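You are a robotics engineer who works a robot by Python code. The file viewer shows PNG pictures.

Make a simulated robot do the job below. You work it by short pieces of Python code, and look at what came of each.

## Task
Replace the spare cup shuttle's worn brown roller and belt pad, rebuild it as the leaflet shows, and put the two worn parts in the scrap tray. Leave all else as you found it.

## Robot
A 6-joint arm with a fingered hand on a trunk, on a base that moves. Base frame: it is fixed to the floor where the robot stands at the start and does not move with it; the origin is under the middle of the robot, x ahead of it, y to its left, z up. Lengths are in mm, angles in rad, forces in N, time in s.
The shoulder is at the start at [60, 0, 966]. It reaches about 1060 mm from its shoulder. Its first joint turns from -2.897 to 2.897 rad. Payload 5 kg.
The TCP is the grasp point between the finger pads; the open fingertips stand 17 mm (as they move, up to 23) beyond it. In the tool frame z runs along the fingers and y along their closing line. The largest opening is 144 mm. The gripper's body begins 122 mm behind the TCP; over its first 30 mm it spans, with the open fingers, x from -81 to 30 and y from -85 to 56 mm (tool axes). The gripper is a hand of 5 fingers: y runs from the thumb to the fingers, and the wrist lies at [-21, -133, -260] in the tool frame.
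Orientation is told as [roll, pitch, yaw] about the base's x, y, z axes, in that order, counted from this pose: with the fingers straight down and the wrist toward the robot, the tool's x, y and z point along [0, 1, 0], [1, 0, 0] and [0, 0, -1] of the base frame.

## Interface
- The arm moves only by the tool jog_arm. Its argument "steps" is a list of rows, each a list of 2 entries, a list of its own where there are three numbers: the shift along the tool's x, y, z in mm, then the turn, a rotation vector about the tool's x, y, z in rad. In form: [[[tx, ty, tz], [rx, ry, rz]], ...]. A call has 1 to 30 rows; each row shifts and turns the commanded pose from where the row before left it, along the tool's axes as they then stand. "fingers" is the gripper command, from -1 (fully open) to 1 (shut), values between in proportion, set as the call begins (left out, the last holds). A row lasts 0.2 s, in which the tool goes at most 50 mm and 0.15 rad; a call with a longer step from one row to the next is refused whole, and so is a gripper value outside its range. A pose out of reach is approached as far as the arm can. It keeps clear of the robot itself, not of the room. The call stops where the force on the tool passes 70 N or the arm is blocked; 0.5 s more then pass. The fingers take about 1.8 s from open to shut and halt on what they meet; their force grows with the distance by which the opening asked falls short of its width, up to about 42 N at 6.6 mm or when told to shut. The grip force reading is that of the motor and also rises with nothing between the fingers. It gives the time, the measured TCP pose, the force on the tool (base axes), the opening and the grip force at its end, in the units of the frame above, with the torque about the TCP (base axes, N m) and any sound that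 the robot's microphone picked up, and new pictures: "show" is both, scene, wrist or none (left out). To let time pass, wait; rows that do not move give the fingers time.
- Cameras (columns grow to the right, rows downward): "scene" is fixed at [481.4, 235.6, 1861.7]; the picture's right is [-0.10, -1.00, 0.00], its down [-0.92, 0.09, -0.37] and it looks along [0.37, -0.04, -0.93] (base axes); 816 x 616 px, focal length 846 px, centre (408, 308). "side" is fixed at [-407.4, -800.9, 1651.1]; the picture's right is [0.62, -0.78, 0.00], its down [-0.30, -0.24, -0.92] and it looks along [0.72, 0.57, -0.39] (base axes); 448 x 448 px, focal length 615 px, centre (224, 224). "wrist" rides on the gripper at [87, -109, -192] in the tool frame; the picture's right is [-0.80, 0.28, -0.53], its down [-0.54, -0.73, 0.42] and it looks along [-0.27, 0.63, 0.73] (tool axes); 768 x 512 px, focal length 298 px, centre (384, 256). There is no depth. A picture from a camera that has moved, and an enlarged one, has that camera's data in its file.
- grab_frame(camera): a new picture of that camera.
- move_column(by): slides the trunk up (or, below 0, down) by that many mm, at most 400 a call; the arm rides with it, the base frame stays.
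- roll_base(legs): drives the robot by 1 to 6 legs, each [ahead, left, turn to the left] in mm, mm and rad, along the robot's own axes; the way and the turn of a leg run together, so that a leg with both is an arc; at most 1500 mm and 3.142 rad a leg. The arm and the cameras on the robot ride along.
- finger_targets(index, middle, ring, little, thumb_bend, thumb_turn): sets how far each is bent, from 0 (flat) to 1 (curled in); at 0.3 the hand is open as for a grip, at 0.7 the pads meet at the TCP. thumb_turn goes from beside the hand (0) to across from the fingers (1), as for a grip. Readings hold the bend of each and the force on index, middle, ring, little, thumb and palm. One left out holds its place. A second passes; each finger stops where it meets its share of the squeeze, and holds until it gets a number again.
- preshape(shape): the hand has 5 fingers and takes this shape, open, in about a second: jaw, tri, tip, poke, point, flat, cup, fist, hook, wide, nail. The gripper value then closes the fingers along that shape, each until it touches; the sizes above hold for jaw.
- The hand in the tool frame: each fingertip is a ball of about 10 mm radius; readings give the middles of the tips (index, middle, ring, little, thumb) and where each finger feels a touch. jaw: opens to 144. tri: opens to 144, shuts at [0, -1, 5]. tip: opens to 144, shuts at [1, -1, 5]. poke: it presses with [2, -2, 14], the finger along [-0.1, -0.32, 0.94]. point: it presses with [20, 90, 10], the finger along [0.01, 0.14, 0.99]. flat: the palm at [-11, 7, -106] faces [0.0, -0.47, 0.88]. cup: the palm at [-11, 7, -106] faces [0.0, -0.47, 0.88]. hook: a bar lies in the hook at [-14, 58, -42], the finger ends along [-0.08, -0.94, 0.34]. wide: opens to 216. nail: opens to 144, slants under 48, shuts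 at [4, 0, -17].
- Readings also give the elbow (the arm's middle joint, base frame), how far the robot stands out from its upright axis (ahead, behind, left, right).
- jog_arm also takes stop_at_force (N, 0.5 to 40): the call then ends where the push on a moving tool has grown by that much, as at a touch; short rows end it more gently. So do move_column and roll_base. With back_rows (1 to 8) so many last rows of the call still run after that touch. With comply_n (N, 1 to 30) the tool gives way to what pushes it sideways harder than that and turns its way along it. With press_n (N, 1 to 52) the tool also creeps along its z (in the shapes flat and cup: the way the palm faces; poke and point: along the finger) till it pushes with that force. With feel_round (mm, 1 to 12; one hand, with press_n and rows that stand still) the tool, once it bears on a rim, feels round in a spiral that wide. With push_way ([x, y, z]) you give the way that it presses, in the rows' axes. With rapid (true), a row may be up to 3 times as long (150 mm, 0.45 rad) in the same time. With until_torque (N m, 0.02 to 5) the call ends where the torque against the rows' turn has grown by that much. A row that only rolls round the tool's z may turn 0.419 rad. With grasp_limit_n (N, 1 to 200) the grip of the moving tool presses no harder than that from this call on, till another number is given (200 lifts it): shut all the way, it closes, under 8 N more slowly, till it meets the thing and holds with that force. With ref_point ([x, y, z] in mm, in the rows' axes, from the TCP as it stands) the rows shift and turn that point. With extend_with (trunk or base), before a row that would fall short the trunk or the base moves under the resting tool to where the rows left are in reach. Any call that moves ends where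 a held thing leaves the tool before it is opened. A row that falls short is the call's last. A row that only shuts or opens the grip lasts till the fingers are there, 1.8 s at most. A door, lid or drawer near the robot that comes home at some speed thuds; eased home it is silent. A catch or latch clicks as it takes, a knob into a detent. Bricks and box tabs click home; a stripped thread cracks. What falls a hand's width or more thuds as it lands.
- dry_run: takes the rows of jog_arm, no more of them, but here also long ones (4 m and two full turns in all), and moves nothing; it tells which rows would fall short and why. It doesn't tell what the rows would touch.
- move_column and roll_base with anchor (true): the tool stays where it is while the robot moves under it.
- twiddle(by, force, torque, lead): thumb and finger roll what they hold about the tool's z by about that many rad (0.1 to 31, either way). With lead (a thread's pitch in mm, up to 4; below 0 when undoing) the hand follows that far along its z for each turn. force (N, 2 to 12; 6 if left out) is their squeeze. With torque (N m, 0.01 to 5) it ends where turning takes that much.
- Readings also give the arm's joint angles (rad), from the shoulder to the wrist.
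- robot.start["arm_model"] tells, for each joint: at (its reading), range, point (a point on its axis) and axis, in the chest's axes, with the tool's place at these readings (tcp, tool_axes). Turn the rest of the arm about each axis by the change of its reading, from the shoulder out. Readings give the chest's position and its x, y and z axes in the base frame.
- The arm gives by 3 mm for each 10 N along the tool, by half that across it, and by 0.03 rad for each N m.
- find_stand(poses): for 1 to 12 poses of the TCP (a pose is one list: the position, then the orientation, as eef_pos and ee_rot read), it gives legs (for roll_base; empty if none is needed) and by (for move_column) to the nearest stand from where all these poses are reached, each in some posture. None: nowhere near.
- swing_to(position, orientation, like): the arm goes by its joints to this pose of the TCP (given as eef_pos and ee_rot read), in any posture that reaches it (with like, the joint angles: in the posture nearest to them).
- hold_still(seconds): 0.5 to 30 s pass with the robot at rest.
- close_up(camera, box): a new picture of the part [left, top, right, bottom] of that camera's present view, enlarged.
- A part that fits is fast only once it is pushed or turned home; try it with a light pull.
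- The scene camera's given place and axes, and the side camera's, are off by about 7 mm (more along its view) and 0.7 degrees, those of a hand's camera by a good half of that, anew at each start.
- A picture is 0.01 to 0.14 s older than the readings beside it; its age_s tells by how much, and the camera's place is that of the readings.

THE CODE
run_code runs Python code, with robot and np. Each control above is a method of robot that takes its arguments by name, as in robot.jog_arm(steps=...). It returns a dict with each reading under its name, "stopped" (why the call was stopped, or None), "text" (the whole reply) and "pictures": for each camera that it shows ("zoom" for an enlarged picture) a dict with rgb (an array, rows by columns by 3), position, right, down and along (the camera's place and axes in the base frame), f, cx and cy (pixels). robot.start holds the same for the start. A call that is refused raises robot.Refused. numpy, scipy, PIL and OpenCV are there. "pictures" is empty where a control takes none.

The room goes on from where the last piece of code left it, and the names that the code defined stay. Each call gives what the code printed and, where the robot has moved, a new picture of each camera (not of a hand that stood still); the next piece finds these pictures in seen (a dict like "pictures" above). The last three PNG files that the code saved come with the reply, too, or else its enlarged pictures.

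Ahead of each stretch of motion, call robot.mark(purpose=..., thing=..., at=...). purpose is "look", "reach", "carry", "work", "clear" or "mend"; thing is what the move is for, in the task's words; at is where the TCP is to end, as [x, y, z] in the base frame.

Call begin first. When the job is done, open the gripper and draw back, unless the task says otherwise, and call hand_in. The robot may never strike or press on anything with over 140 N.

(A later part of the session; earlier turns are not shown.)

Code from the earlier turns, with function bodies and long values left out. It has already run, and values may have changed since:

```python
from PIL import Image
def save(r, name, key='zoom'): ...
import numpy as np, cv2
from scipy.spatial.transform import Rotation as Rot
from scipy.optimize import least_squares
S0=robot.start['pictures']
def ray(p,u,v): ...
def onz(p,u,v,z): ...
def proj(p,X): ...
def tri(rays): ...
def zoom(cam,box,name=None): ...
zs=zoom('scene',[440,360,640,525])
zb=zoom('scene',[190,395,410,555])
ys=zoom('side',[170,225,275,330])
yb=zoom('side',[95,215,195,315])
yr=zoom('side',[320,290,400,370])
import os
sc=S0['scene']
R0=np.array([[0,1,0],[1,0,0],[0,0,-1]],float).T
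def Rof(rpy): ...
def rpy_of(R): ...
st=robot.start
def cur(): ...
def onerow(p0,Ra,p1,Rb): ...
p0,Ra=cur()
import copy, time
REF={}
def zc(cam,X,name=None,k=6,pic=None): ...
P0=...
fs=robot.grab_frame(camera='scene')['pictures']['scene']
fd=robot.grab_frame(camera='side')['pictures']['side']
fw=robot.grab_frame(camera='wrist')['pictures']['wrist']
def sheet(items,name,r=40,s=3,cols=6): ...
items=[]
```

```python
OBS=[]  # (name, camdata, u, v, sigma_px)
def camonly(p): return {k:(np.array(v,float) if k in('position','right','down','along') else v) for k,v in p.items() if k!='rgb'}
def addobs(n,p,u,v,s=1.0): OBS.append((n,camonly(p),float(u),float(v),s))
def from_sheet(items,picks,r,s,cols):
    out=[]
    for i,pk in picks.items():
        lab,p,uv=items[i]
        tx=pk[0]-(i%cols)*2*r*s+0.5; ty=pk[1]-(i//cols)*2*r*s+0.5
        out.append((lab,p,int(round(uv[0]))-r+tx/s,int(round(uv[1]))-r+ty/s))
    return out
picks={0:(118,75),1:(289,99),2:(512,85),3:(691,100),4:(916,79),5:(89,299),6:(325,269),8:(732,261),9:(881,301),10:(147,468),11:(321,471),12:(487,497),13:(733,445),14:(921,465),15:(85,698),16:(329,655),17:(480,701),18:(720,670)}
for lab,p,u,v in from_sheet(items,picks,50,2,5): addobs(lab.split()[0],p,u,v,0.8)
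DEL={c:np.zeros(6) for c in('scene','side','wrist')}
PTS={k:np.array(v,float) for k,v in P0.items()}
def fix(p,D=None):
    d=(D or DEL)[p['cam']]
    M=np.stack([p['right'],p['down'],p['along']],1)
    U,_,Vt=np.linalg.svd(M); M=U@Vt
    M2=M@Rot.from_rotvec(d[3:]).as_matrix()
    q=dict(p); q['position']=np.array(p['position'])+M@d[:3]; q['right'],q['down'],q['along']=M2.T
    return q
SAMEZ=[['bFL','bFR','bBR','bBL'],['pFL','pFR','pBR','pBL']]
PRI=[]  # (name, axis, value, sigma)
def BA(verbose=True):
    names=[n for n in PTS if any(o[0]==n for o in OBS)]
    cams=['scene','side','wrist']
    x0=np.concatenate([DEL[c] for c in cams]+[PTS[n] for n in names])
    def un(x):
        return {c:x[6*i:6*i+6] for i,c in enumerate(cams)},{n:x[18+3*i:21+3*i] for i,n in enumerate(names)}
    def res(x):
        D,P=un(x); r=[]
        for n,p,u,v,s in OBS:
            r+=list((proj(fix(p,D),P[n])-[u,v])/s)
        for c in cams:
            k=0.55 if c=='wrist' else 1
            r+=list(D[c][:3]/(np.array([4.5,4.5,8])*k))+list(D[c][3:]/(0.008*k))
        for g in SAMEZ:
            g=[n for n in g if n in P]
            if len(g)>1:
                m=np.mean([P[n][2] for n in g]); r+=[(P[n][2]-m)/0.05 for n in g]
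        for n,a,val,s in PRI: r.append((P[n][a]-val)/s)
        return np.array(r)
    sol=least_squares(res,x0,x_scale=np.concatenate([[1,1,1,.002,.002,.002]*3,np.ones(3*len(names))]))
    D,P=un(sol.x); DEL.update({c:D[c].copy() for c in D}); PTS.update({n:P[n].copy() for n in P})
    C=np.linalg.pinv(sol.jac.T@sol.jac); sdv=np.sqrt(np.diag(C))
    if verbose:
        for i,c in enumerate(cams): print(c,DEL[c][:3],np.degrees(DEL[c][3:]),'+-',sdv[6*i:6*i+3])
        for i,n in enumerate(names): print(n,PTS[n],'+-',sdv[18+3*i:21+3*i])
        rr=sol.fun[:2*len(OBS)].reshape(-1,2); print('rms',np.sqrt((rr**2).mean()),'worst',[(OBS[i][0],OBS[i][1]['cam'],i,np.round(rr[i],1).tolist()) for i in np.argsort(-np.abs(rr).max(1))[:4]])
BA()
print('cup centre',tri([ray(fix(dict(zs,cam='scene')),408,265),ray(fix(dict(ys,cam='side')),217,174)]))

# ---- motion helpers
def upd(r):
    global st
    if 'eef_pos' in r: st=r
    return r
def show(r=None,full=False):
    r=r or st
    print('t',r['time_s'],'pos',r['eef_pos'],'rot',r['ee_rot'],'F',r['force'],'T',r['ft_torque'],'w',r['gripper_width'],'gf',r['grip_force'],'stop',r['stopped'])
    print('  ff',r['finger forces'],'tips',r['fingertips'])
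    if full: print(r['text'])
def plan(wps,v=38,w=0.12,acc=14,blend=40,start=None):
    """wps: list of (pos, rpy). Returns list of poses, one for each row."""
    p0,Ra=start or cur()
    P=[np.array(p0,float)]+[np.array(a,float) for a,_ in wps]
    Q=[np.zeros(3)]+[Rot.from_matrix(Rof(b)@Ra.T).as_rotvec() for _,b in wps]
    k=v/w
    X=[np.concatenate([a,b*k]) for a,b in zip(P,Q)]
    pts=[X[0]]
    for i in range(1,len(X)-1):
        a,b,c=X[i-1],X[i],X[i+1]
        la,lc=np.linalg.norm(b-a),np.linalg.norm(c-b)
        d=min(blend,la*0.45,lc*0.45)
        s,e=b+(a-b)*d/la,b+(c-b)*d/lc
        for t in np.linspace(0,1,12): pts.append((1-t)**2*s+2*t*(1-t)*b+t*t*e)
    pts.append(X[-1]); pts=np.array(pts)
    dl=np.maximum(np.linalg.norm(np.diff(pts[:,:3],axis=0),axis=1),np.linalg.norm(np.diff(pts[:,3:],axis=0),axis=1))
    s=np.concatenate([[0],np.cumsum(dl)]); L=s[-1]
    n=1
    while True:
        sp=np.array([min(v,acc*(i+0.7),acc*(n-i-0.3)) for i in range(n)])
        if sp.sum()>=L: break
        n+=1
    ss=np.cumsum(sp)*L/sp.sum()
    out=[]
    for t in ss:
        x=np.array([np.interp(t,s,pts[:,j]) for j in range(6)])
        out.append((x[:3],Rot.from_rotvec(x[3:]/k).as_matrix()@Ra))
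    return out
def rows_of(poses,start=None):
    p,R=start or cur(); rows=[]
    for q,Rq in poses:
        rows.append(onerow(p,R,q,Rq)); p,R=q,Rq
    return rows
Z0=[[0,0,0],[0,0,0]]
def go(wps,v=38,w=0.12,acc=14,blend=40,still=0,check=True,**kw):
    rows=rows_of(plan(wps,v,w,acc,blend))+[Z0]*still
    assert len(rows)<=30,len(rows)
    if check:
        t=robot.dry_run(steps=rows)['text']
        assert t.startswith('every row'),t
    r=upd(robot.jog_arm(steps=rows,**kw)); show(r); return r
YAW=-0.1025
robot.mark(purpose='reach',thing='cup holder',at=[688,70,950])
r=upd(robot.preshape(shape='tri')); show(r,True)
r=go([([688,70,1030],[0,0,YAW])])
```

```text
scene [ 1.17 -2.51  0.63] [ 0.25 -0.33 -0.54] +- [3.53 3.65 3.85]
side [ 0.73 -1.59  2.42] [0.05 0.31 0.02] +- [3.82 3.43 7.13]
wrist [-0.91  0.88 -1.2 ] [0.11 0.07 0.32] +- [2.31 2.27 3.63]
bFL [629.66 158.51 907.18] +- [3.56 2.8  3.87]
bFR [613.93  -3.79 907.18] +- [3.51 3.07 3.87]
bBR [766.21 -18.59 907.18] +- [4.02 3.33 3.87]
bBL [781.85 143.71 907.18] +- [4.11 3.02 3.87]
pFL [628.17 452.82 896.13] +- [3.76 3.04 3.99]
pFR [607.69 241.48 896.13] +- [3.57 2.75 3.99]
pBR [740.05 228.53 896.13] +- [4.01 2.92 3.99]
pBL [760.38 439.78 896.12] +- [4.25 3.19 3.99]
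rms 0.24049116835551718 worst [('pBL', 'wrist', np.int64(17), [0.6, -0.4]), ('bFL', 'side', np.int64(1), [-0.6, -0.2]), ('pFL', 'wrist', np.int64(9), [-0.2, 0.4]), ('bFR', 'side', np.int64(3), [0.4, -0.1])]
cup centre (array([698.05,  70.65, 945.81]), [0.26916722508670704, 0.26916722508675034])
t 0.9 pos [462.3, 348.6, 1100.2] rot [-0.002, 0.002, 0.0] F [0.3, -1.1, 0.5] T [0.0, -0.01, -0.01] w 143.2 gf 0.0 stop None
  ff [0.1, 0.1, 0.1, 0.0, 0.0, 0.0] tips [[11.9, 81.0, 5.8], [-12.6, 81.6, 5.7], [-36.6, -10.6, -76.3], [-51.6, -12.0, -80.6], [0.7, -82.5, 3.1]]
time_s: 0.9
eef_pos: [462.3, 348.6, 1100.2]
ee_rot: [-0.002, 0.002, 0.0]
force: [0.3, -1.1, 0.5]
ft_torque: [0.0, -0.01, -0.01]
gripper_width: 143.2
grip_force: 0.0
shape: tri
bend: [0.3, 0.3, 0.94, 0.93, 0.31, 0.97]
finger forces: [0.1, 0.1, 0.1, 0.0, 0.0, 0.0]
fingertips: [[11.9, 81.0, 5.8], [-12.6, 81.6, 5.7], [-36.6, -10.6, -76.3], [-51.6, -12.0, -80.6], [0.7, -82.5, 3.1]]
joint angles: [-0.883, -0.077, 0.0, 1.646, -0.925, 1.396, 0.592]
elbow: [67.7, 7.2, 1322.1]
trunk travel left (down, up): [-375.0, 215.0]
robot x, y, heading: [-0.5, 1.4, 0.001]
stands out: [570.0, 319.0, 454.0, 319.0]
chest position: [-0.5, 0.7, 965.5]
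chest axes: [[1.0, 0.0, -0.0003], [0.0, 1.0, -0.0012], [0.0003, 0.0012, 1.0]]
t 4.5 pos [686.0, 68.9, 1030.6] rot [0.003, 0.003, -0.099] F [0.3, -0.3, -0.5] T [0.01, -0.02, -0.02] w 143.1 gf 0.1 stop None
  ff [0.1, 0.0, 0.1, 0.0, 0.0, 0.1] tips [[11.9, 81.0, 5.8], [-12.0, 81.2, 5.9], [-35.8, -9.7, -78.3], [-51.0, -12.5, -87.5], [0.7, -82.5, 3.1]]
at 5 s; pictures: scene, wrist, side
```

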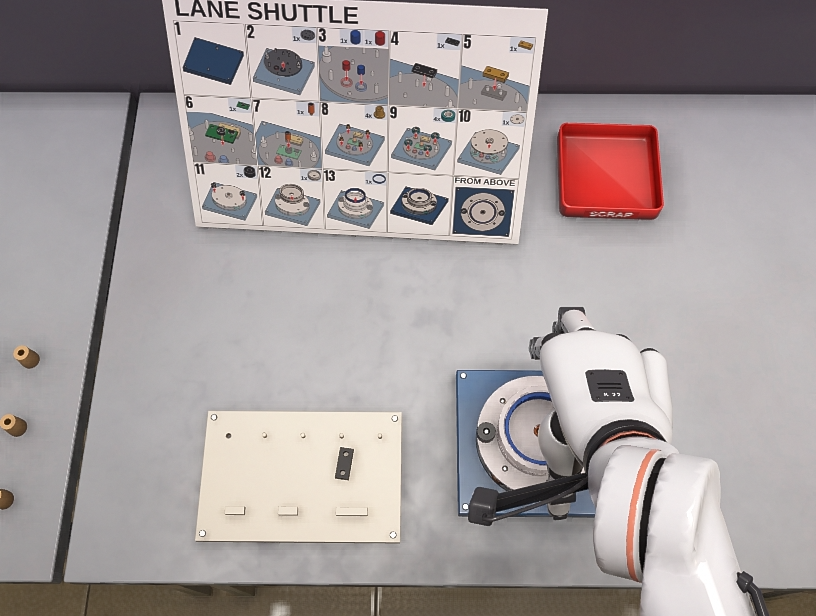

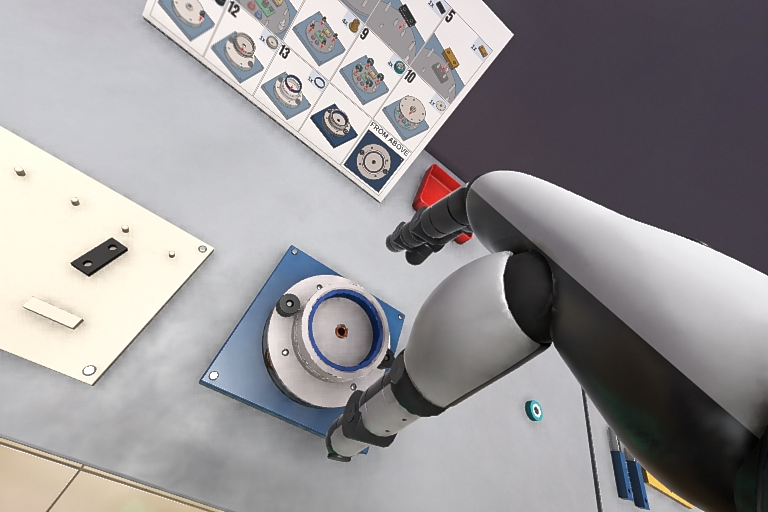

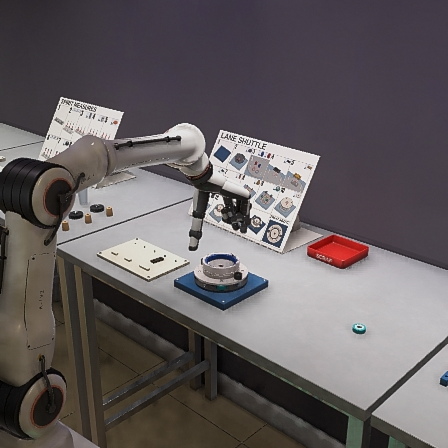

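```python
def grab(cam):
    p=robot.grab_frame(camera=cam)['pictures'][cam]; p['cam']=cam; return p
def zf(cam,X,name=None,k=6,pic=None):
    p=pic or grab(cam); p['cam']=cam
    H,W=p['rgb'].shape[:2]
    u,v=proj(fix(p),X); w=W/k/2; h=H/k/2
    u=min(max(u,w),W-w); v=min(max(v,h),H-h)
    z=zoom(cam,[float(u-w),float(v-h),float(u+w),float(v+h)],name); z['cam']=cam
    return z
def look(cam,names,name='a.png',r=50,s=2,cols=5):
    f=grab(cam); items=[]
    for n in names:
        z=zf(cam,PTS[n],pic=f); items.append((n+' '+cam,z,proj(fix(z),PTS[n])))
    sheet(items,name,r,s,cols); return items
PTS['rol']=np.array([726,-303,897.])
it=look('wrist',['bFL','bBL','bBR','pFR','pBR','rol'],cols=3,s=3)
wz=zf('wrist',[698,70,940],'b.png',k=3.5); REF['w1']=wz
print(wz['position'],st['eef_pos'])
```

```text
[ 587.3  168.  1223.1] [686.0, 68.9, 1030.6]
at 5 s; pictures: a.png, b.png
```

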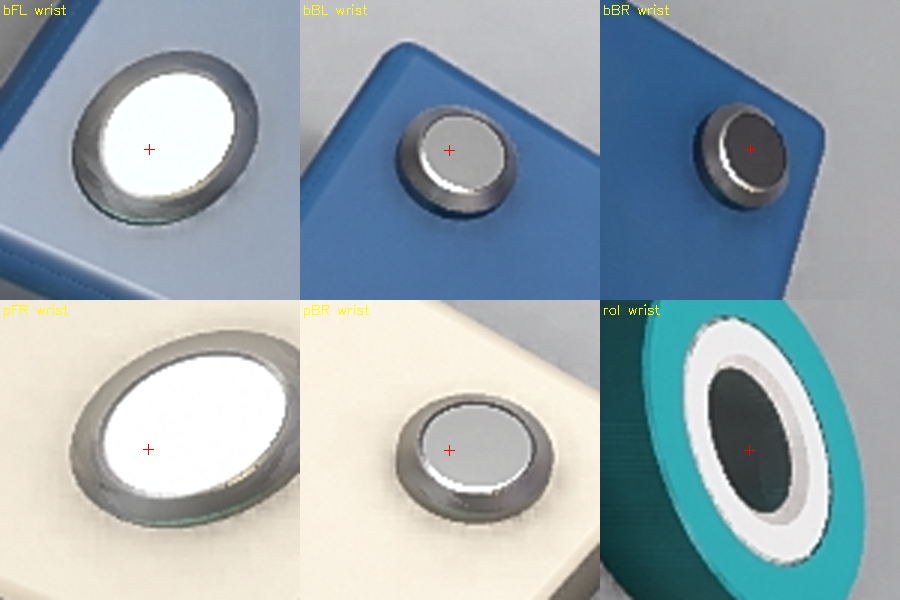

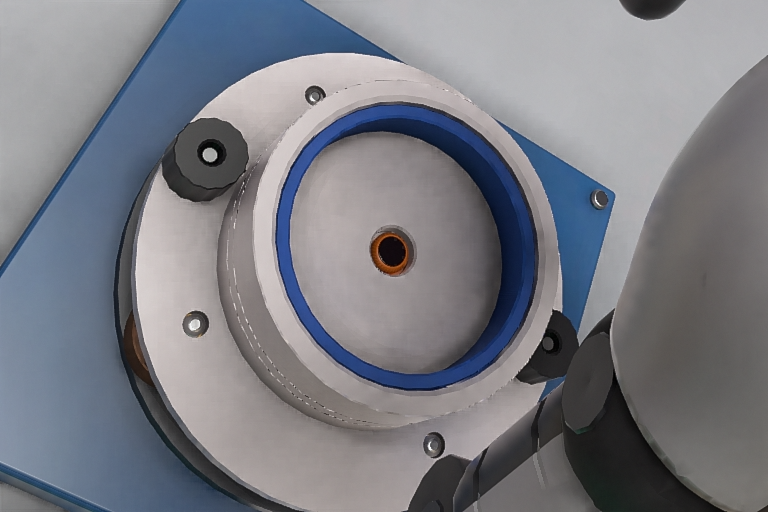

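```python
OBS[:]=[(n,p,u,v,1.5 if p['cam']=='wrist' else s) for n,p,u,v,s in OBS]
for lab,p,u,v in from_sheet(it,{0:(168,134),1:(462,151),2:(753,149),3:(196,424),4:(476,444),5:(757,440)},50,3,3): addobs(lab.split()[0],p,u,v,1.5)
addobs('rol',dict(yr,cam='side'),221,206.5,1.0)
BA()
zs['cam']='scene'; ys['cam']='side'; zb['cam']='scene'; yb['cam']='side'
def T(*obs): 
    X,e=tri([ray(fix(p),u+.5,v+.5) for p,u,v in obs]); return X,np.round(e,2)
print('sensor top',T((zs,408,265),(ys,217,174),(wz,392,250)))
print('postL top',T((zs,208,267),(wz,210,155)))
print('postR top',T((zs,606,269),(wz,548,342)))
print('pinFL top',T((zs,277,406),(wz,194,325)))
print('pinFR top',T((zs,540,407),(wz,432,445)))
print('pinBL top',T((zs,268,153),(wz,313,97)))
ctr=np.mean([PTS[k] for k in('bFL','bFR','bBR','bBL')],0); print('base centre',ctr)
d=PTS['bBL']-PTS['bFL']+PTS['bBR']-PTS['bFR']; print('yaw',np.arctan2(d[1],d[0]))
def circ(c,r,z,n=120):
    t=np.linspace(0,2*np.pi,n); return np.stack([c[0]+r*np.cos(t),c[1]+r*np.sin(t),np.full(n,z)],1)
def overlay(p,curves,name,s=1,dots=False):
    img=np.asarray(p['rgb']).astype(np.uint8).copy()
    if s!=1: img=cv2.resize(img,None,fx=s,fy=s,interpolation=cv2.INTER_CUBIC)
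    cols=[(255,0,0),(0,255,0),(255,255,0),(0,255,255),(255,0,255),(255,128,0)]
    for i,c in enumerate(curves):
        uv=proj(fix(p),np.atleast_2d(c))*s-0.5
        if len(uv)==1: cv2.drawMarker(img,tuple(np.round(uv[0]).astype(int).tolist()),cols[i%6],cv2.MARKER_CROSS,12,1)
        elif dots:
            for q in uv[::2]: cv2.circle(img,tuple(np.round(q*16).astype(int).tolist()),12,cols[i%6],-1,cv2.LINE_AA,4)
        else: cv2.polylines(img,[np.round(uv*16).astype(np.int32)],False,cols[i%6],1,cv2.LINE_AA,4)
    Image.fromarray(img).save(name)
cv=[circ(ctr,68,931),circ(ctr,47,959),circ(ctr,47,931),circ(ctr,68,911)]
overlay(REF['sh_scene'],cv,'a.png',dots=True); overlay(REF['sh_side'],cv,'b.png',s=2,dots=True); overlay(wz,cv,'c.png',dots=True)
```

```text
scene [ 1.78 -2.09 -0.47] [ 0.34 -0.38 -0.51] +- [3.24 3.55 3.22]
side [ 1.31 -0.2  -1.73] [0.05 0.33 0.04] +- [3.02 3.18 3.53]
wrist [-1.    0.28 -1.06] [ 0.1  -0.06  0.22] +- [2.2  2.23 3.44]
bFL [630.95 158.59 904.55] +- [2.96 2.45 3.06]
bFR [615.13  -4.29 904.55] +- [2.83 2.42 3.06]
bBR [768.02 -19.25 904.55] +- [2.97 2.54 3.06]
bBL [783.8  143.67 904.55] +- [3.11 2.56 3.06]
pFL [629.58 454.09 893.47] +- [3.25 2.7  3.07]
pFR [608.99 241.86 893.47] +- [3.03 2.5  3.07]
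pBR [741.93 228.86 893.47] +- [3.13 2.58 3.07]
pBL [762.44 441.02 893.47] +- [3.37 2.8  3.07]
rol [ 729.38 -307.68  893.58] +- [2.83 2.63 3.21]
rms 0.27672681444189634 worst [('pBL', 'wrist', np.int64(17), [1.0, -0.2]), ('pFR', 'wrist', np.int64(12), [-1.0, 0.1]), ('bFL', 'side', np.int64(1), [-0.6, -0.1]), ('pBR', 'wrist', np.int64(22), [-0.2, 0.5])]
sensor top (array([699.5 ,  70.01, 943.15]), array([0.14, 0.19, 0.09]))
postL top (array([705.38, 128.6 , 938.77]), array([0.08, 0.08]))
postR top (array([693.85,  10.9 , 940.05]), array([0.06, 0.06]))
pinFL top (array([664.88, 111.89, 925.34]), array([0.05, 0.05]))
pinFR top (array([657.4 ,  34.18, 925.92]), array([0.15, 0.15]))
pinBL top (array([742.2 , 104.57, 926.16]), array([0.06, 0.06]))
base centre [699.47  69.68 904.55]
yaw -0.09741424016022285
at 5 s; pictures: a.png, b.png, c.png
```

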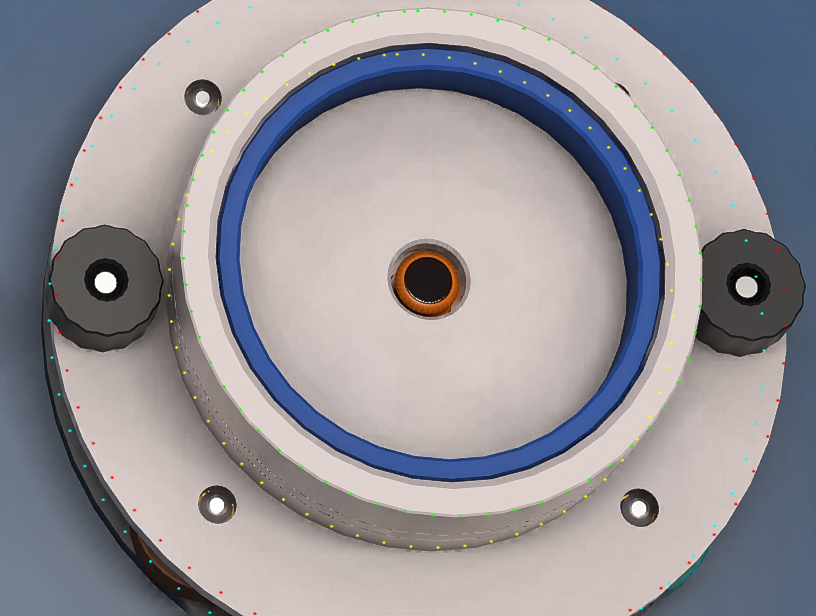

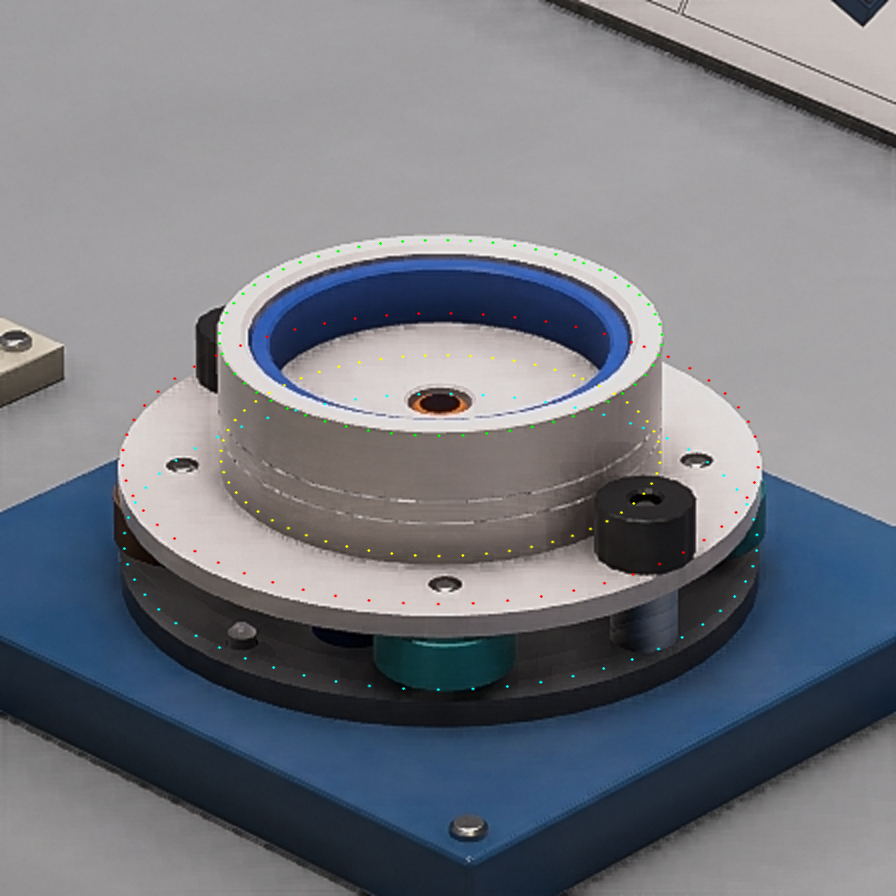

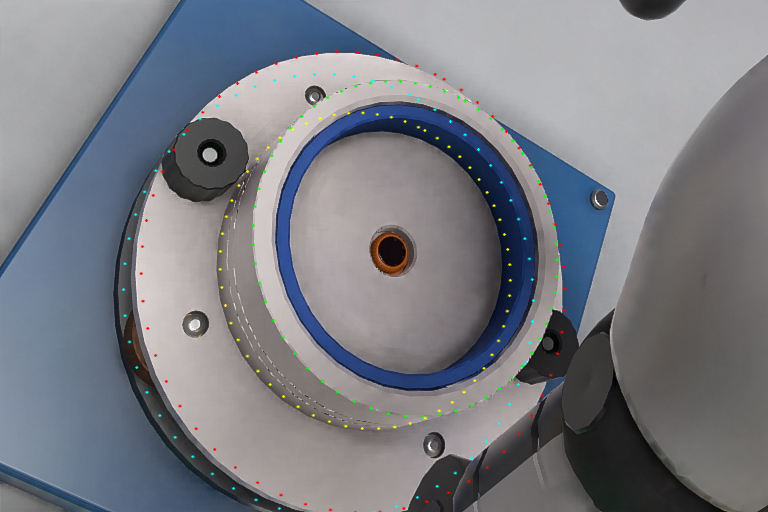

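```python
YAW=-0.0974
def g_of(w): return float(np.clip(1-w/72,-1,1))
def tipsb(r=None):
    r=r or st; return np.array(r['eef_pos'])+np.array(r['fingertips'])@Rof(r['ee_rot']).T
robot.mark(purpose='reach',thing='cup holder',at=[699.5,70,958])
r=go([([699.5,69.8,990],[0,0,YAW]),([699.5,69.8,958],[0,0,YAW])],v=20,acc=8,fingers=g_of(120))
print(tipsb())
wz2=zf('wrist',[699,70,945],'a.png',k=2.5); sz=zf('side',[699,70,950],'b.png',k=5)
```

```text
t 6.1 pos [702.3, 69.3, 957.2] rot [0.002, -0.002, -0.099] F [0.0, 0.3, -0.3] T [0.05, -0.03, -0.01] w 120.4 gf 0.0 stop None
  ff [0.0, 0.0, 0.1, 0.0, 0.0, 0.0] tips [[12.0, 69.2, 5.9], [-13.3, 70.5, 5.9], [-34.7, -9.8, -77.9], [-52.3, -11.4, -89.2], [-0.2, -71.6, 5.1]]
[[ 772.36   74.41  951.46]
 [ 771.15   49.11  951.41]
 [ 688.95   35.6  1035.01]
 [ 685.59   18.22 1046.27]
 [ 631.04   76.19  951.96]]
at 6 s; pictures: scene, wrist, side, a.png, b.png
```

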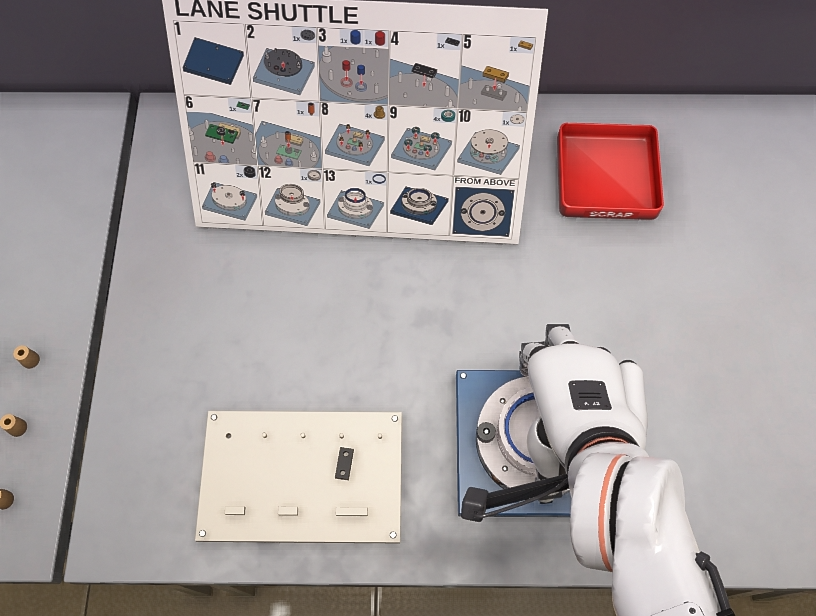

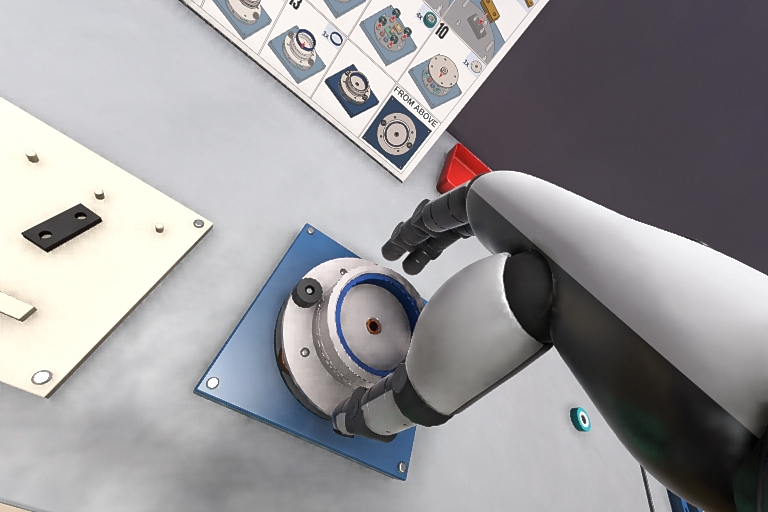

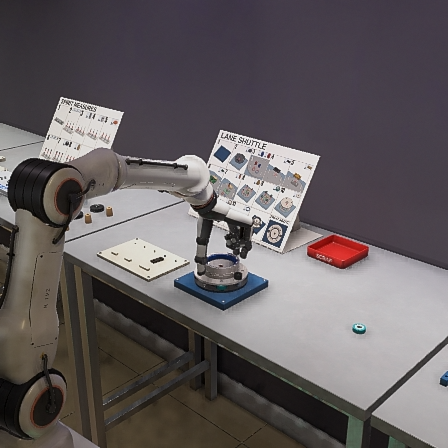

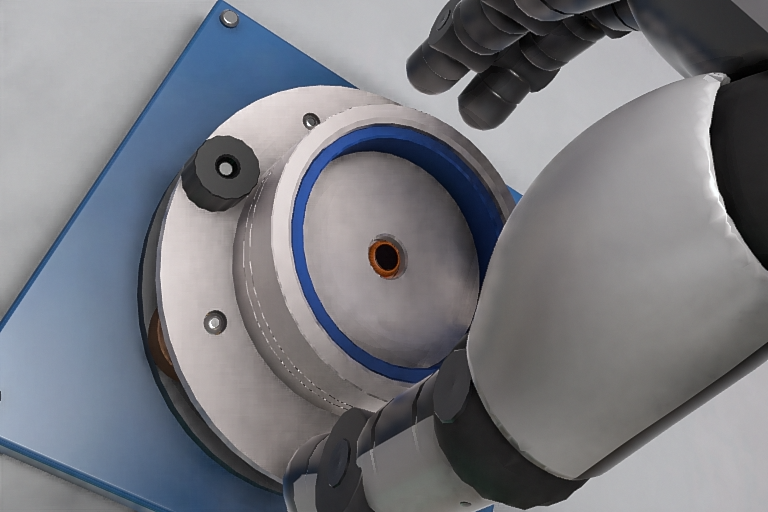

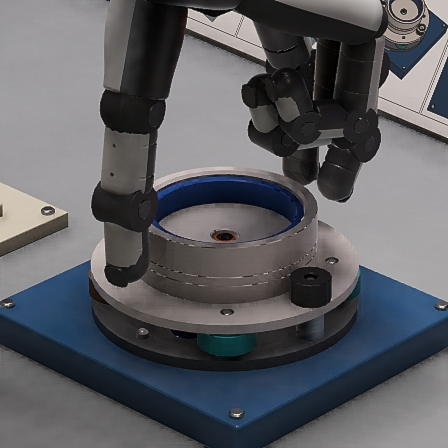

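```python
def getcmd():
    """commanded pose, worked out from dry runs (moves nothing)"""
    tips=np.array(st['fingertips']); p,R=cur()
    key=[k for k in robot.dry_run(steps=[Z0]) if 'fingertips' in k][0]
    def q(sh): return np.array(robot.dry_run(steps=[[list(map(float,sh)),[0,0,0]]])[key],float)
    L=400.
    ax=[(q(e*L)-q(-e*L)).mean(0)/(2*L) for e in np.eye(3)]
    U,_,Vt=np.linalg.svd(np.stack(ax,1)); Rc=U@Vt
    acc=[]
    for t in (-0.4,-0.2,0,0.2,0.4):
        sh=Rc.T@np.full(3,t); acc.append((q(sh)-tips@Rc.T).mean(0)-t)
    return np.mean(acc,0),Rc
print(robot.dry_run(steps=[Z0]).keys())
t0=time.time(); pc,Rc=getcmd(); print(pc,np.round(rpy_of(Rc),4).tolist(),time.time()-t0)
```

```text
dict_keys(['stopped', 'text', 'every row is in reach', 'fingertips at the last pose, as now bent (base frame)', 'pictures'])
[700.8   69.07 957.22] [-0.0012, -0.004, -0.1008] 2.1135880947113037
at 6 s; pictures: scene, wrist, side
```

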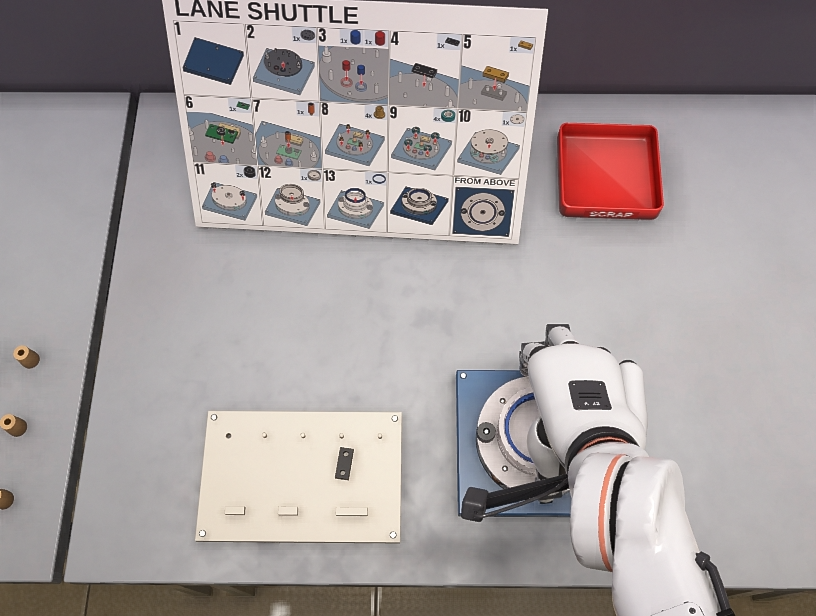

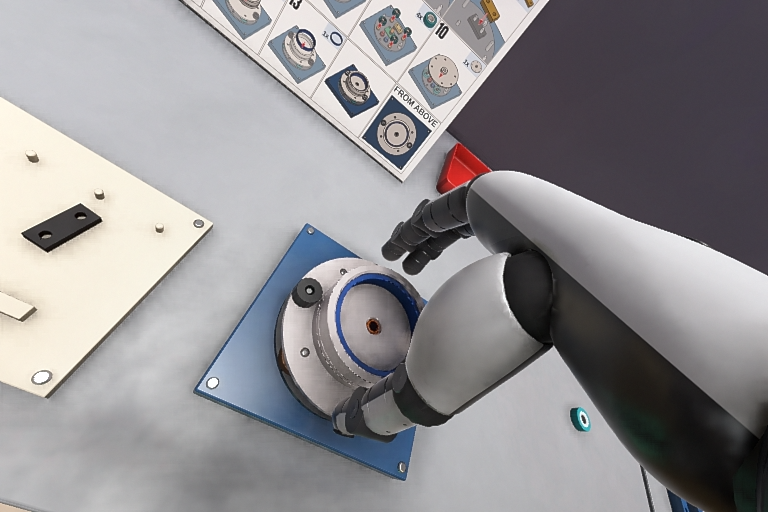

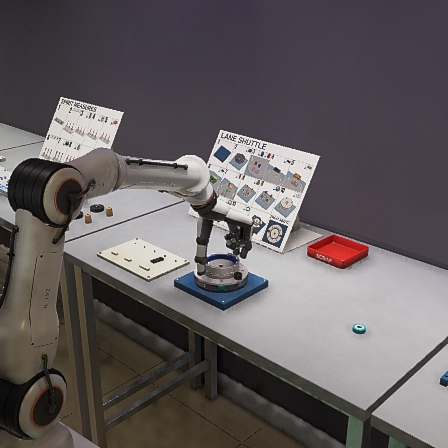

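```python
from scipy.ndimage import map_coordinates, gaussian_filter
def grads(p,sig=1.0):
    img=np.asarray(p['rgb']).astype(float); img=np.sqrt(img+5)*16
    gx=np.stack([gaussian_filter(img[...,c],sig,order=(0,1)) for c in range(3)],-1)
    gy=np.stack([gaussian_filter(img[...,c],sig,order=(1,0)) for c in range(3)],-1)
    return gx,gy
def escore(G,uv,cap=12):
    t=np.gradient(uv,axis=0); n=np.stack([t[:,1],-t[:,0]],1); n/=np.linalg.norm(n,axis=1)[:,None]+1e-9
    s=0
    for c in range(3):
        a=map_coordinates(G[0][...,c],[uv[:,1]-.5,uv[:,0]-.5],order=1,mode='constant'); b=map_coordinates(G[1][...,c],[uv[:,1]-.5,uv[:,0]-.5],order=1,mode='constant')
        s=s+(a*n[:,0]+b*n[:,1])**2
    return np.tanh(np.sqrt(s/3)/cap).mean()
from scipy.optimize import minimize
def shiftfit(p,curves,search=14,cap=15):
    G=grads(p); uvs=[proj(fix(p),c) for c in curves]
    f=lambda d:-sum(escore(G,uv+d,cap) for uv in uvs)/len(uvs)
    c=[(f(np.array([a,b])),a,b) for a in np.arange(-search,search+1,1.5) for b in np.arange(-search,search+1,1.5)]
    _,a,b=min(c); s=minimize(f,[a,b],method='Nelder-Mead',options=dict(initial_simplex=[[a,b],[a+.7,b],[a,b+.7]],xatol=.05))
    return s.x,-s.fun
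# radius of the screw's top face
z=REF[('bFL','scene')]
for rr in (2.5,2.65,2.75,2.85,3.0): print(rr,shiftfit(z,[circ(PTS['bFL'],rr,PTS['bFL'][2],40)],3))
def screws(names,cam='wrist',add=True,name='a.png',rr=2.75):
    f=grab(cam); items=[]; out=[]
    for n in names:
        z=zf(cam,PTS[n],pic=f); d,s=shiftfit(z,[circ(PTS[n],rr,PTS[n][2],40)])
        uv=proj(fix(z),PTS[n])+d; items.append((n+' %.2f'%s,z,uv)); out.append((n,z,uv)); print(n,d,round(s,2))
        if add and s>0.55: addobs(n,z,*uv,1.5)
    if name: sheet(items,name,50,2,min(5,len(items)))
    return out
screws(['bFL','bBL','bFR','pFR','pBR'])
BA()
def cur(): return getcmd()
def meas(): return np.array(st['eef_pos'],float), Rof(st['ee_rot'])
def go(wps,v=38,w=0.12,acc=14,blend=40,still=0,check=True,**kw):
    s0=getcmd()
    rows=rows_of(plan(wps,v,w,acc,blend,start=s0),start=s0)+[Z0]*still
    assert len(rows)<=30,len(rows)
    if check:
        t=robot.dry_run(steps=rows)['text']
        assert t.startswith('every row'),t
    r=upd(robot.jog_arm(steps=rows,**kw)); show(r); return r
def centre(): return np.mean([PTS[k] for k in('bFL','bFR','bBR','bBL')],0)
print(centre())
```

```text
2.5 (array([ 0.3 , -2.43]), np.float64(0.536596523352717))
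2.65 (array([-0.44,  0.13]), np.float64(0.7904856872110679))
2.75 (array([-0.5 ,  0.21]), np.float64(0.9151507105990545))
2.85 (array([-0.35,  0.17]), np.float64(0.9548171680401474))
3.0 (array([-0.27,  0.32]), np.float64(0.9364577755587595))
bFL [18.42 -0.58] 0.74
bBL [10.88  2.96] 0.6
bFR [13.21 -0.28] 0.66
pFR [8.42 7.34] 0.27
pBR [16.42 -0.68] 0.62
scene [ 2.28 -4.2   1.8 ] [ 0.35 -0.14 -0.42] +- [3.17 3.39 3.18]
side [ 0.12 -2.77 -1.17] [ 0.    0.53 -0.  ] +- [2.94 3.14 3.41]
wrist [-1.4   0.44  0.06] [0.11 0.65 0.15] +- [2.19 2.18 3.4 ]
bFL [632.83 154.45 906.65] +- [2.88 2.34 2.93]
bFR [616.61  -8.14 906.66] +- [2.75 2.32 2.93]
bBR [769.15 -23.47 906.66] +- [2.89 2.45 2.94]
bBL [784.96 139.01 906.65] +- [3.01 2.45 2.94]
pFL [632.12 448.67 895.4 ] +- [3.13 2.55 2.94]
pFR [611.21 237.35 895.41] +- [2.94 2.38 2.94]
pBR [743.58 223.81 895.4 ] +- [3.04 2.46 2.94]
pBL [764.49 435.24 895.4 ] +- [3.25 2.64 2.94]
rol [ 729.34 -312.02  897.55] +- [2.75 2.53 3.05]
rms 1.0219990935121575 worst [('bFL', 'wrist', np.int64(18), [3.6, 0.2]), ('pBR', 'wrist', np.int64(28), [-3.0, -0.8]), ('pFR', 'wrist', np.int64(12), [-2.7, -0.1]), ('pBR', 'wrist', np.int64(22), [2.2, -0.0])]
[700.89  65.46 906.65]
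at 6 s; pictures: a.png
```

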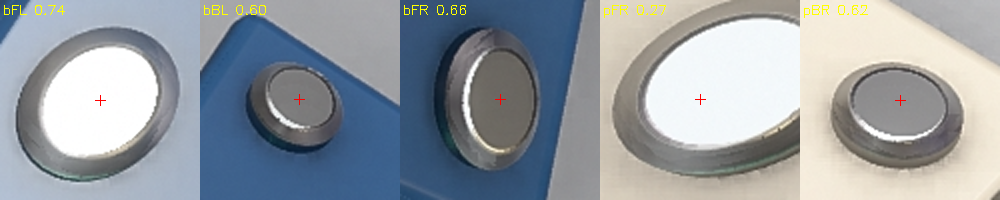

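```python
# each wrist view gets its own correction (about the TCP); views are told apart by the given camera position
CAM_T=None
def vid(p): return tuple(np.round(p['position'],1).tolist())
VIEW={}
pw=robot.start['pictures']['wrist']; p_,R_=np.array(robot.start['eef_pos']),Rof(robot.start['ee_rot'])
fw=grab('wrist'); p_,R_=meas()
M_=np.stack([fw['right'],fw['down'],fw['along']],1)
CAMP=R_.T@(fw['position']-p_); CAMR=R_.T@M_; U,_,Vt=np.linalg.svd(CAMR); CAMR=U@Vt
print(CAMP,CAMR)
def toolpose_given(p):
    M=np.stack([p['right'],p['down'],p['along']],1); U,_,Vt=np.linalg.svd(M); M=U@Vt
    R=M@CAMR.T; return np.array(p['position'])-R@CAMP,R
def truepose(p,V=None):
    t,R=toolpose_given(p); e=(V if V is not None else VIEW).get(vid(p),np.zeros(6))
    return t+e[:3],Rot.from_rotvec(e[3:]).as_matrix()@R
def fix(p,D=None,V=None):
    d=(D or DEL)[p['cam']]
    if p['cam']=='wrist':
        t,R=truepose(p,V); M=R@CAMR; pos=t+R@CAMP
    else:
        M=np.stack([p['right'],p['down'],p['along']],1); U,_,Vt=np.linalg.svd(M); M=U@Vt; pos=np.array(p['position'])
    M2=M@Rot.from_rotvec(d[3:]).as_matrix()
    q=dict(p); q['position']=pos+M@d[:3]; q['right'],q['down'],q['along']=M2.T
    return q
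TOBS=[] # (point in tool frame, cam data, u, v, sigma)
SV=np.array([1.0,1.0,1.0,.003,.003,.003])
def BA(verbose=True):
    names=[n for n in PTS if any(o[0]==n for o in OBS)]
    views=sorted({vid(o[1]) for o in OBS if o[1]['cam']=='wrist'})
    cams=['scene','side','wrist']; N=len(names)
    x0=np.concatenate([DEL[c] for c in cams]+[PTS[n] for n in names]+[VIEW.get(v,np.zeros(6)) for v in views])
    def un(x):
        return {c:x[6*i:6*i+6] for i,c in enumerate(cams)},{n:x[18+3*i:21+3*i] for i,n in enumerate(names)},{v:x[18+3*N+6*i:24+3*N+6*i] for i,v in enumerate(views)}
    def res(x):
        D,P,V=un(x); r=[]; cache={}
        def fx(p):
            k=(p['cam'],vid(p))
            if k not in cache: cache[k]=fix(p,D,V)
            q=dict(cache[k]); q.update(f=p['f'],cx=p['cx'],cy=p['cy']); return q
        for n,p,u,v,s in OBS: r+=list((proj(fx(p),P[n])-[u,v])/s)
        for Xt,p,u,v,s in TOBS:
            t,R=truepose(p,V); r+=list((proj(fx(p),t+R@Xt)-[u,v])/s)
        for c in cams:
            k=0.55 if c=='wrist' else 1
            r+=list(D[c][:3]/(np.array([4.5,4.5,8])*k))+list(D[c][3:]/(0.008*k))
        for v in views: r+=list(V[v]/SV)
        for g in SAMEZ:
            g=[n for n in g if n in P]
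            if len(g)>1:
                m=np.mean([P[n][2] for n in g]); r+=[(P[n][2]-m)/0.05 for n in g]
        for fn in PRI: r+=list(fn(P,D,V))
        return np.array(r)
    sc_=np.concatenate([[1,1,1,.002,.002,.002]*3,np.ones(3*N),[1,1,1,.002,.002,.002]*len(views)])
    sol=least_squares(res,x0,x_scale=sc_,method='lm')
    D,P,V=un(sol.x); DEL.update({c:D[c].copy() for c in D}); PTS.update({n:P[n].copy() for n in P}); VIEW.update({v:V[v].copy() for v in V})
    C=np.linalg.pinv(sol.jac.T@sol.jac); sdv=np.sqrt(np.diag(C))
    if verbose:
        for i,c in enumerate(cams): print(c,DEL[c][:3],np.degrees(DEL[c][3:]),'+-',sdv[6*i:6*i+3])
        for i,n in enumerate(names): print(n,PTS[n],'+-',sdv[18+3*i:21+3*i])
        for v in views: print('view',v,VIEW[v][:3],np.round(VIEW[v][3:],4).tolist())
        rr=sol.fun[:2*len(OBS)].reshape(-1,2); print('rms',np.sqrt((rr**2).mean()),'worst',[(OBS[i][0],OBS[i][1]['cam'],int(i),np.round(rr[i],1).tolist()) for i in np.argsort(-np.abs(rr).max(1))[:4]])
OBS[:]=[(n,p,u,v,0.7 if p['cam']=='wrist' else s) for n,p,u,v,s in OBS]
BA(); print('centre',centre(),'true tool',truepose(fw)[0])
```

```text
[  86.15 -109.43 -192.75] [[-0.8  -0.54 -0.27]
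 [ 0.28 -0.73  0.63]
 [-0.53  0.42  0.73]]
scene [ 2.47 -2.88 -1.07] [ 0.33 -0.37 -0.44] +- [3.18 3.42 3.49]
side [ 0.86 -0.01 -2.48] [0.08 0.38 0.08] +- [3.41 3.21 5.04]
wrist [-1.33  0.3  -1.46] [0.14 0.06 0.25] +- [2.2  2.21 3.49]
bFL [631.17 157.97 905.3 ] +- [3.11 2.49 3.26]
bFR [615.24  -4.96 905.3 ] +- [3.02 2.56 3.26]
bBR [768.11 -20.06 905.3 ] +- [3.28 2.73 3.26]
bBL [783.96 142.91 905.29] +- [3.39 2.63 3.26]
pFL [630.19 453.42 894.52] +- [3.37 2.75 3.32]
pFR [609.34 241.19 894.51] +- [3.16 2.51 3.32]
pBR [742.33 228.09 894.52] +- [3.37 2.61 3.32]
pBL [762.98 440.2  894.51] +- [3.61 2.85 3.32]
rol [ 729.17 -308.49  894.25] +- [3.21 3.15 3.33]
view (352.7, 435.5, 1291.5) [ 0.11 -0.14 -0.36] [0.0007, -0.0014, -0.0021]
view (587.3, 168.0, 1223.1) [ 0.18 -0.76  0.36] [0.0011, 0.0012, -0.0001]
view (601.5, 165.5, 1149.9) [-0.39  1.08 -0.09] [-0.001, -0.0018, 0.001]
rms 0.34130330954210736 worst [('pBR', 'scene', 13, [-0.1, -0.9]), ('bBL', 'scene', 6, [-0.4, 0.9]), ('bFL', 'side', 1, [-0.8, 0.3]), ('pFR', 'scene', 10, [0.7, -0.4])]
centre [699.62  68.96 905.3 ] true tool [701.91  70.38 957.11]
at 6 s; pictures: none, as the robot has not moved
```

```python
r=robot.grab_frame(camera='wrist'); print(r.keys(), r['text'])
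pw=robot.start['pictures']['wrist']; p_,R_=np.array(robot.start['eef_pos']),Rof(robot.start['ee_rot'])
M_=np.stack([pw['right'],pw['down'],pw['along']],1)
CAMP=R_.T@(pw['position']-p_); CAMR=R_.T@M_; U,_,Vt=np.linalg.svd(CAMR); CAMR=U@Vt
print(CAMP,np.round(CAMR,4).tolist())
for p in (wz,wz2,fw):
    t,R=toolpose_given(p); print(t,np.round(rpy_of(R),4).tolist())
r=upd(robot.hold_still(seconds=0.5)); show(r)
t,R=toolpose_given(grab('wrist')); print(t,np.round(rpy_of(R),4).tolist())
```

```text
dict_keys(['stopped', 'text', 'taken', 'pictures']) taken
[  86.82 -109.4  -191.87] [[-0.7972, -0.5422, -0.2654], [0.2844, -0.7252, 0.6271], [-0.5325, 0.4244, 0.7324]]
[ 686.94   70.81 1030.88] [0.0007, 0.0026, -0.1007]
[701.93  68.31 958.1 ] [0.0012, -0.0016, -0.1009]
[701.93  68.31 958.1 ] [0.0012, -0.0016, -0.1009]
t 6.6 pos [702.3, 69.3, 957.6] rot [0.002, -0.004, -0.099] F [-0.7, 0.4, -0.4] T [0.0, 0.01, -0.02] w 120.4 gf 0.0 stop None
  ff [0.0, 0.1, 0.0, 0.0, 0.1, 0.0] tips [[11.7, 70.4, 5.9], [-13.3, 70.5, 5.9], [-34.7, -9.8, -77.9], [-52.3, -11.4, -89.2], [-0.1, -72.6, 4.0]]
[701.91  68.27 958.41] [0.0009, -0.0024, -0.1006]
at 7 s; pictures: scene, wrist, side
```

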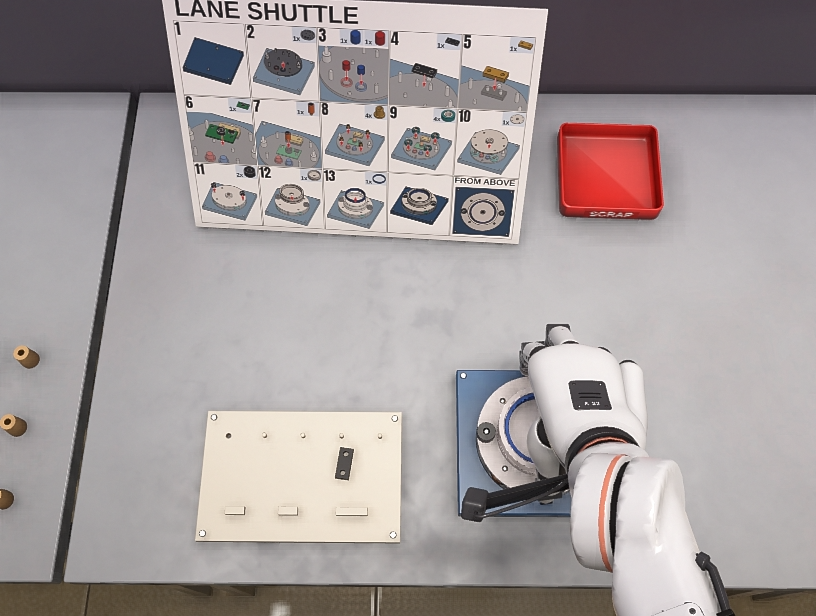

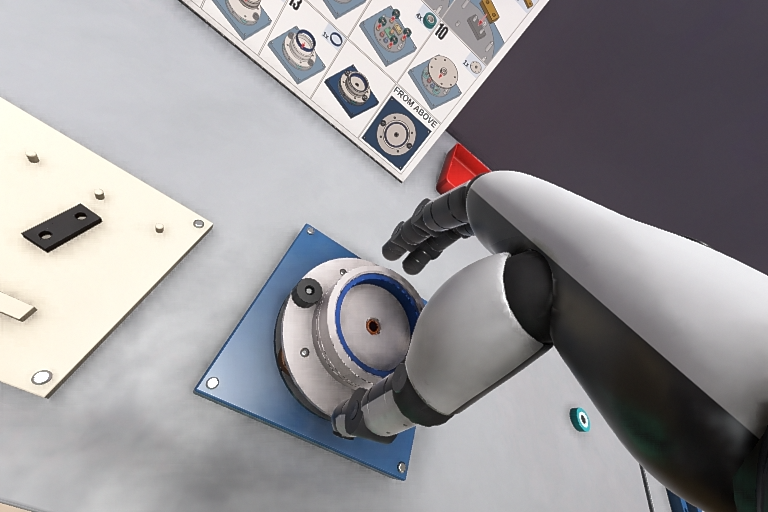

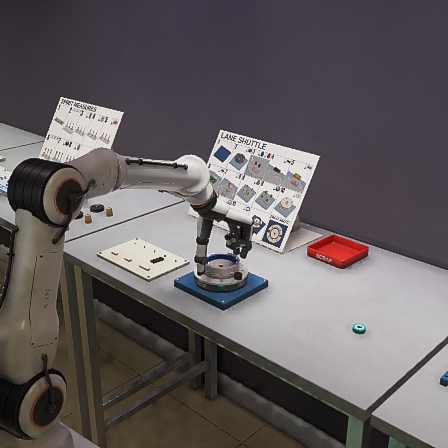

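```python
BA(False); C=centre(); print(C)
r=go([([C[0]-0.3,C[1],954.5],[0,0,YAW])],still=5,fingers=1,grasp_limit_n=15)
print(r['text']); print(tipsb())
wz3=zf('wrist',[699,70,945],'a.png',k=2.5); sz=zf('side',[699,70,950],'b.png',k=5)
```

```text
[699.62  68.97 905.3 ]
Traceback (most recent call last):
  File "code14", line 4, in getcmd
    tips=np.array(st['fingertips']); p,R=cur()
                                         ~~~^^
  File "code15", line 35, in cur
    def cur(): return getcmd()
                      ~~~~~~^^
  File "code14", line 4, in getcmd
    tips=np.array(st['fingertips']); p,R=cur()
                                         ~~~^^
  File "code15", line 35, in cur
    def cur(): return getcmd()
                      ~~~~~~^^
RecursionError: maximum recursion depth exceeded
at 7 s; pictures: none, as the robot has not moved
```

```python
KEY='fingertips at the last pose, as now bent (base frame)'
def getcmd():
    tips=np.array(st['fingertips'])
    def q(sh): return np.array(robot.dry_run(steps=[[list(map(float,sh)),[0,0,0]]])[KEY],float)
    L=600.
    ax=[(q(e*L)-q(-e*L)).mean(0)/(2*L) for e in np.eye(3)]
    U,_,Vt=np.linalg.svd(np.stack(ax,1)); Rc=U@Vt
    acc=[]
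    for t in (-0.33,0,0.33):
        sh=Rc.T@np.full(3,t); acc.append((q(sh)-tips@Rc.T).mean(0)-t)
    return np.mean(acc,0),Rc
pc,Rc=getcmd(); print(pc,np.round(rpy_of(Rc),4).tolist())
r=go([([C[0]-0.3,C[1],954.5],[0,0,YAW])],still=5,fingers=1,grasp_limit_n=15)
print(r['text']); print(tipsb())
wz3=zf('wrist',[699,70,945],'a.png',k=2.5); sz=zf('side',[699,70,950],'b.png',k=5)
```

```text
[700.81  69.22 957.08] [-0.001, -0.0042, -0.1009]
t 8.3 pos [699.9, 68.9, 955.0] rot [0.002, -0.004, -0.099] F [2.5, -1.2, -0.8] T [0.01, -0.02, -0.03] w 89.2 gf 15.3 stop None
  ff [2.7, 3.0, 0.1, 0.0, 3.7, 0.1] tips [[12.6, 53.7, 4.8], [-12.8, 53.9, 5.6], [-35.0, -10.2, -80.0], [-51.6, -12.0, -88.9], [0.6, -55.4, 3.5]]
time_s: 8.3
eef_pos: [699.9, 68.9, 955.0]
ee_rot: [0.002, -0.004, -0.099]
force: [2.5, -1.2, -0.8]
mean force: [0.87, -0.2, -0.37]
ft_torque: [0.01, -0.02, -0.03]
gripper_width: 89.2
grip_force: 15.3
shape: tri
bend: [0.45, 0.46, 0.95, 0.97, 0.45, 0.99]
finger forces: [2.7, 3.0, 0.1, 0.0, 3.7, 0.1]
fingertips: [[12.6, 53.7, 4.8], [-12.8, 53.9, 5.6], [-35.0, -10.2, -80.0], [-51.6, -12.0, -88.9], [0.6, -55.4, 3.5]]
touch: [[10.6, 45.8, 4.7], [-11.3, 46.1, 5.7], -, -, [1.0, -47.9, 4.8]]
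joint angles: [-0.117, 0.187, 0.0, 1.702, -0.408, 0.724, 0.169]
elbow: [164.4, 14.3, 1306.5]
joints allow a turn about the tool's z of: [1.92, -2.094]
trunk travel left (down, up): [-375.0, 215.0]
robot x, y, heading: [-0.5, 1.4, 0.001]
stands out: [797.0, 319.0, 319.0, 319.0]
chest position: [1.5, 0.9, 964.7]
chest axes: [[1.0, 0.0, -0.0012], [0.0, 1.0, -0.0006], [0.0012, 0.0006, 1.0]]
[[ 754.6    76.14  950.44]
 [ 752.29   50.84  949.59]
 [ 685.96   34.95 1034.89]
 [ 682.49   18.6  1043.75]
 [ 644.85   74.98  951.28]]
at 8 s; pictures: scene, wrist, side, a.png, b.png
```

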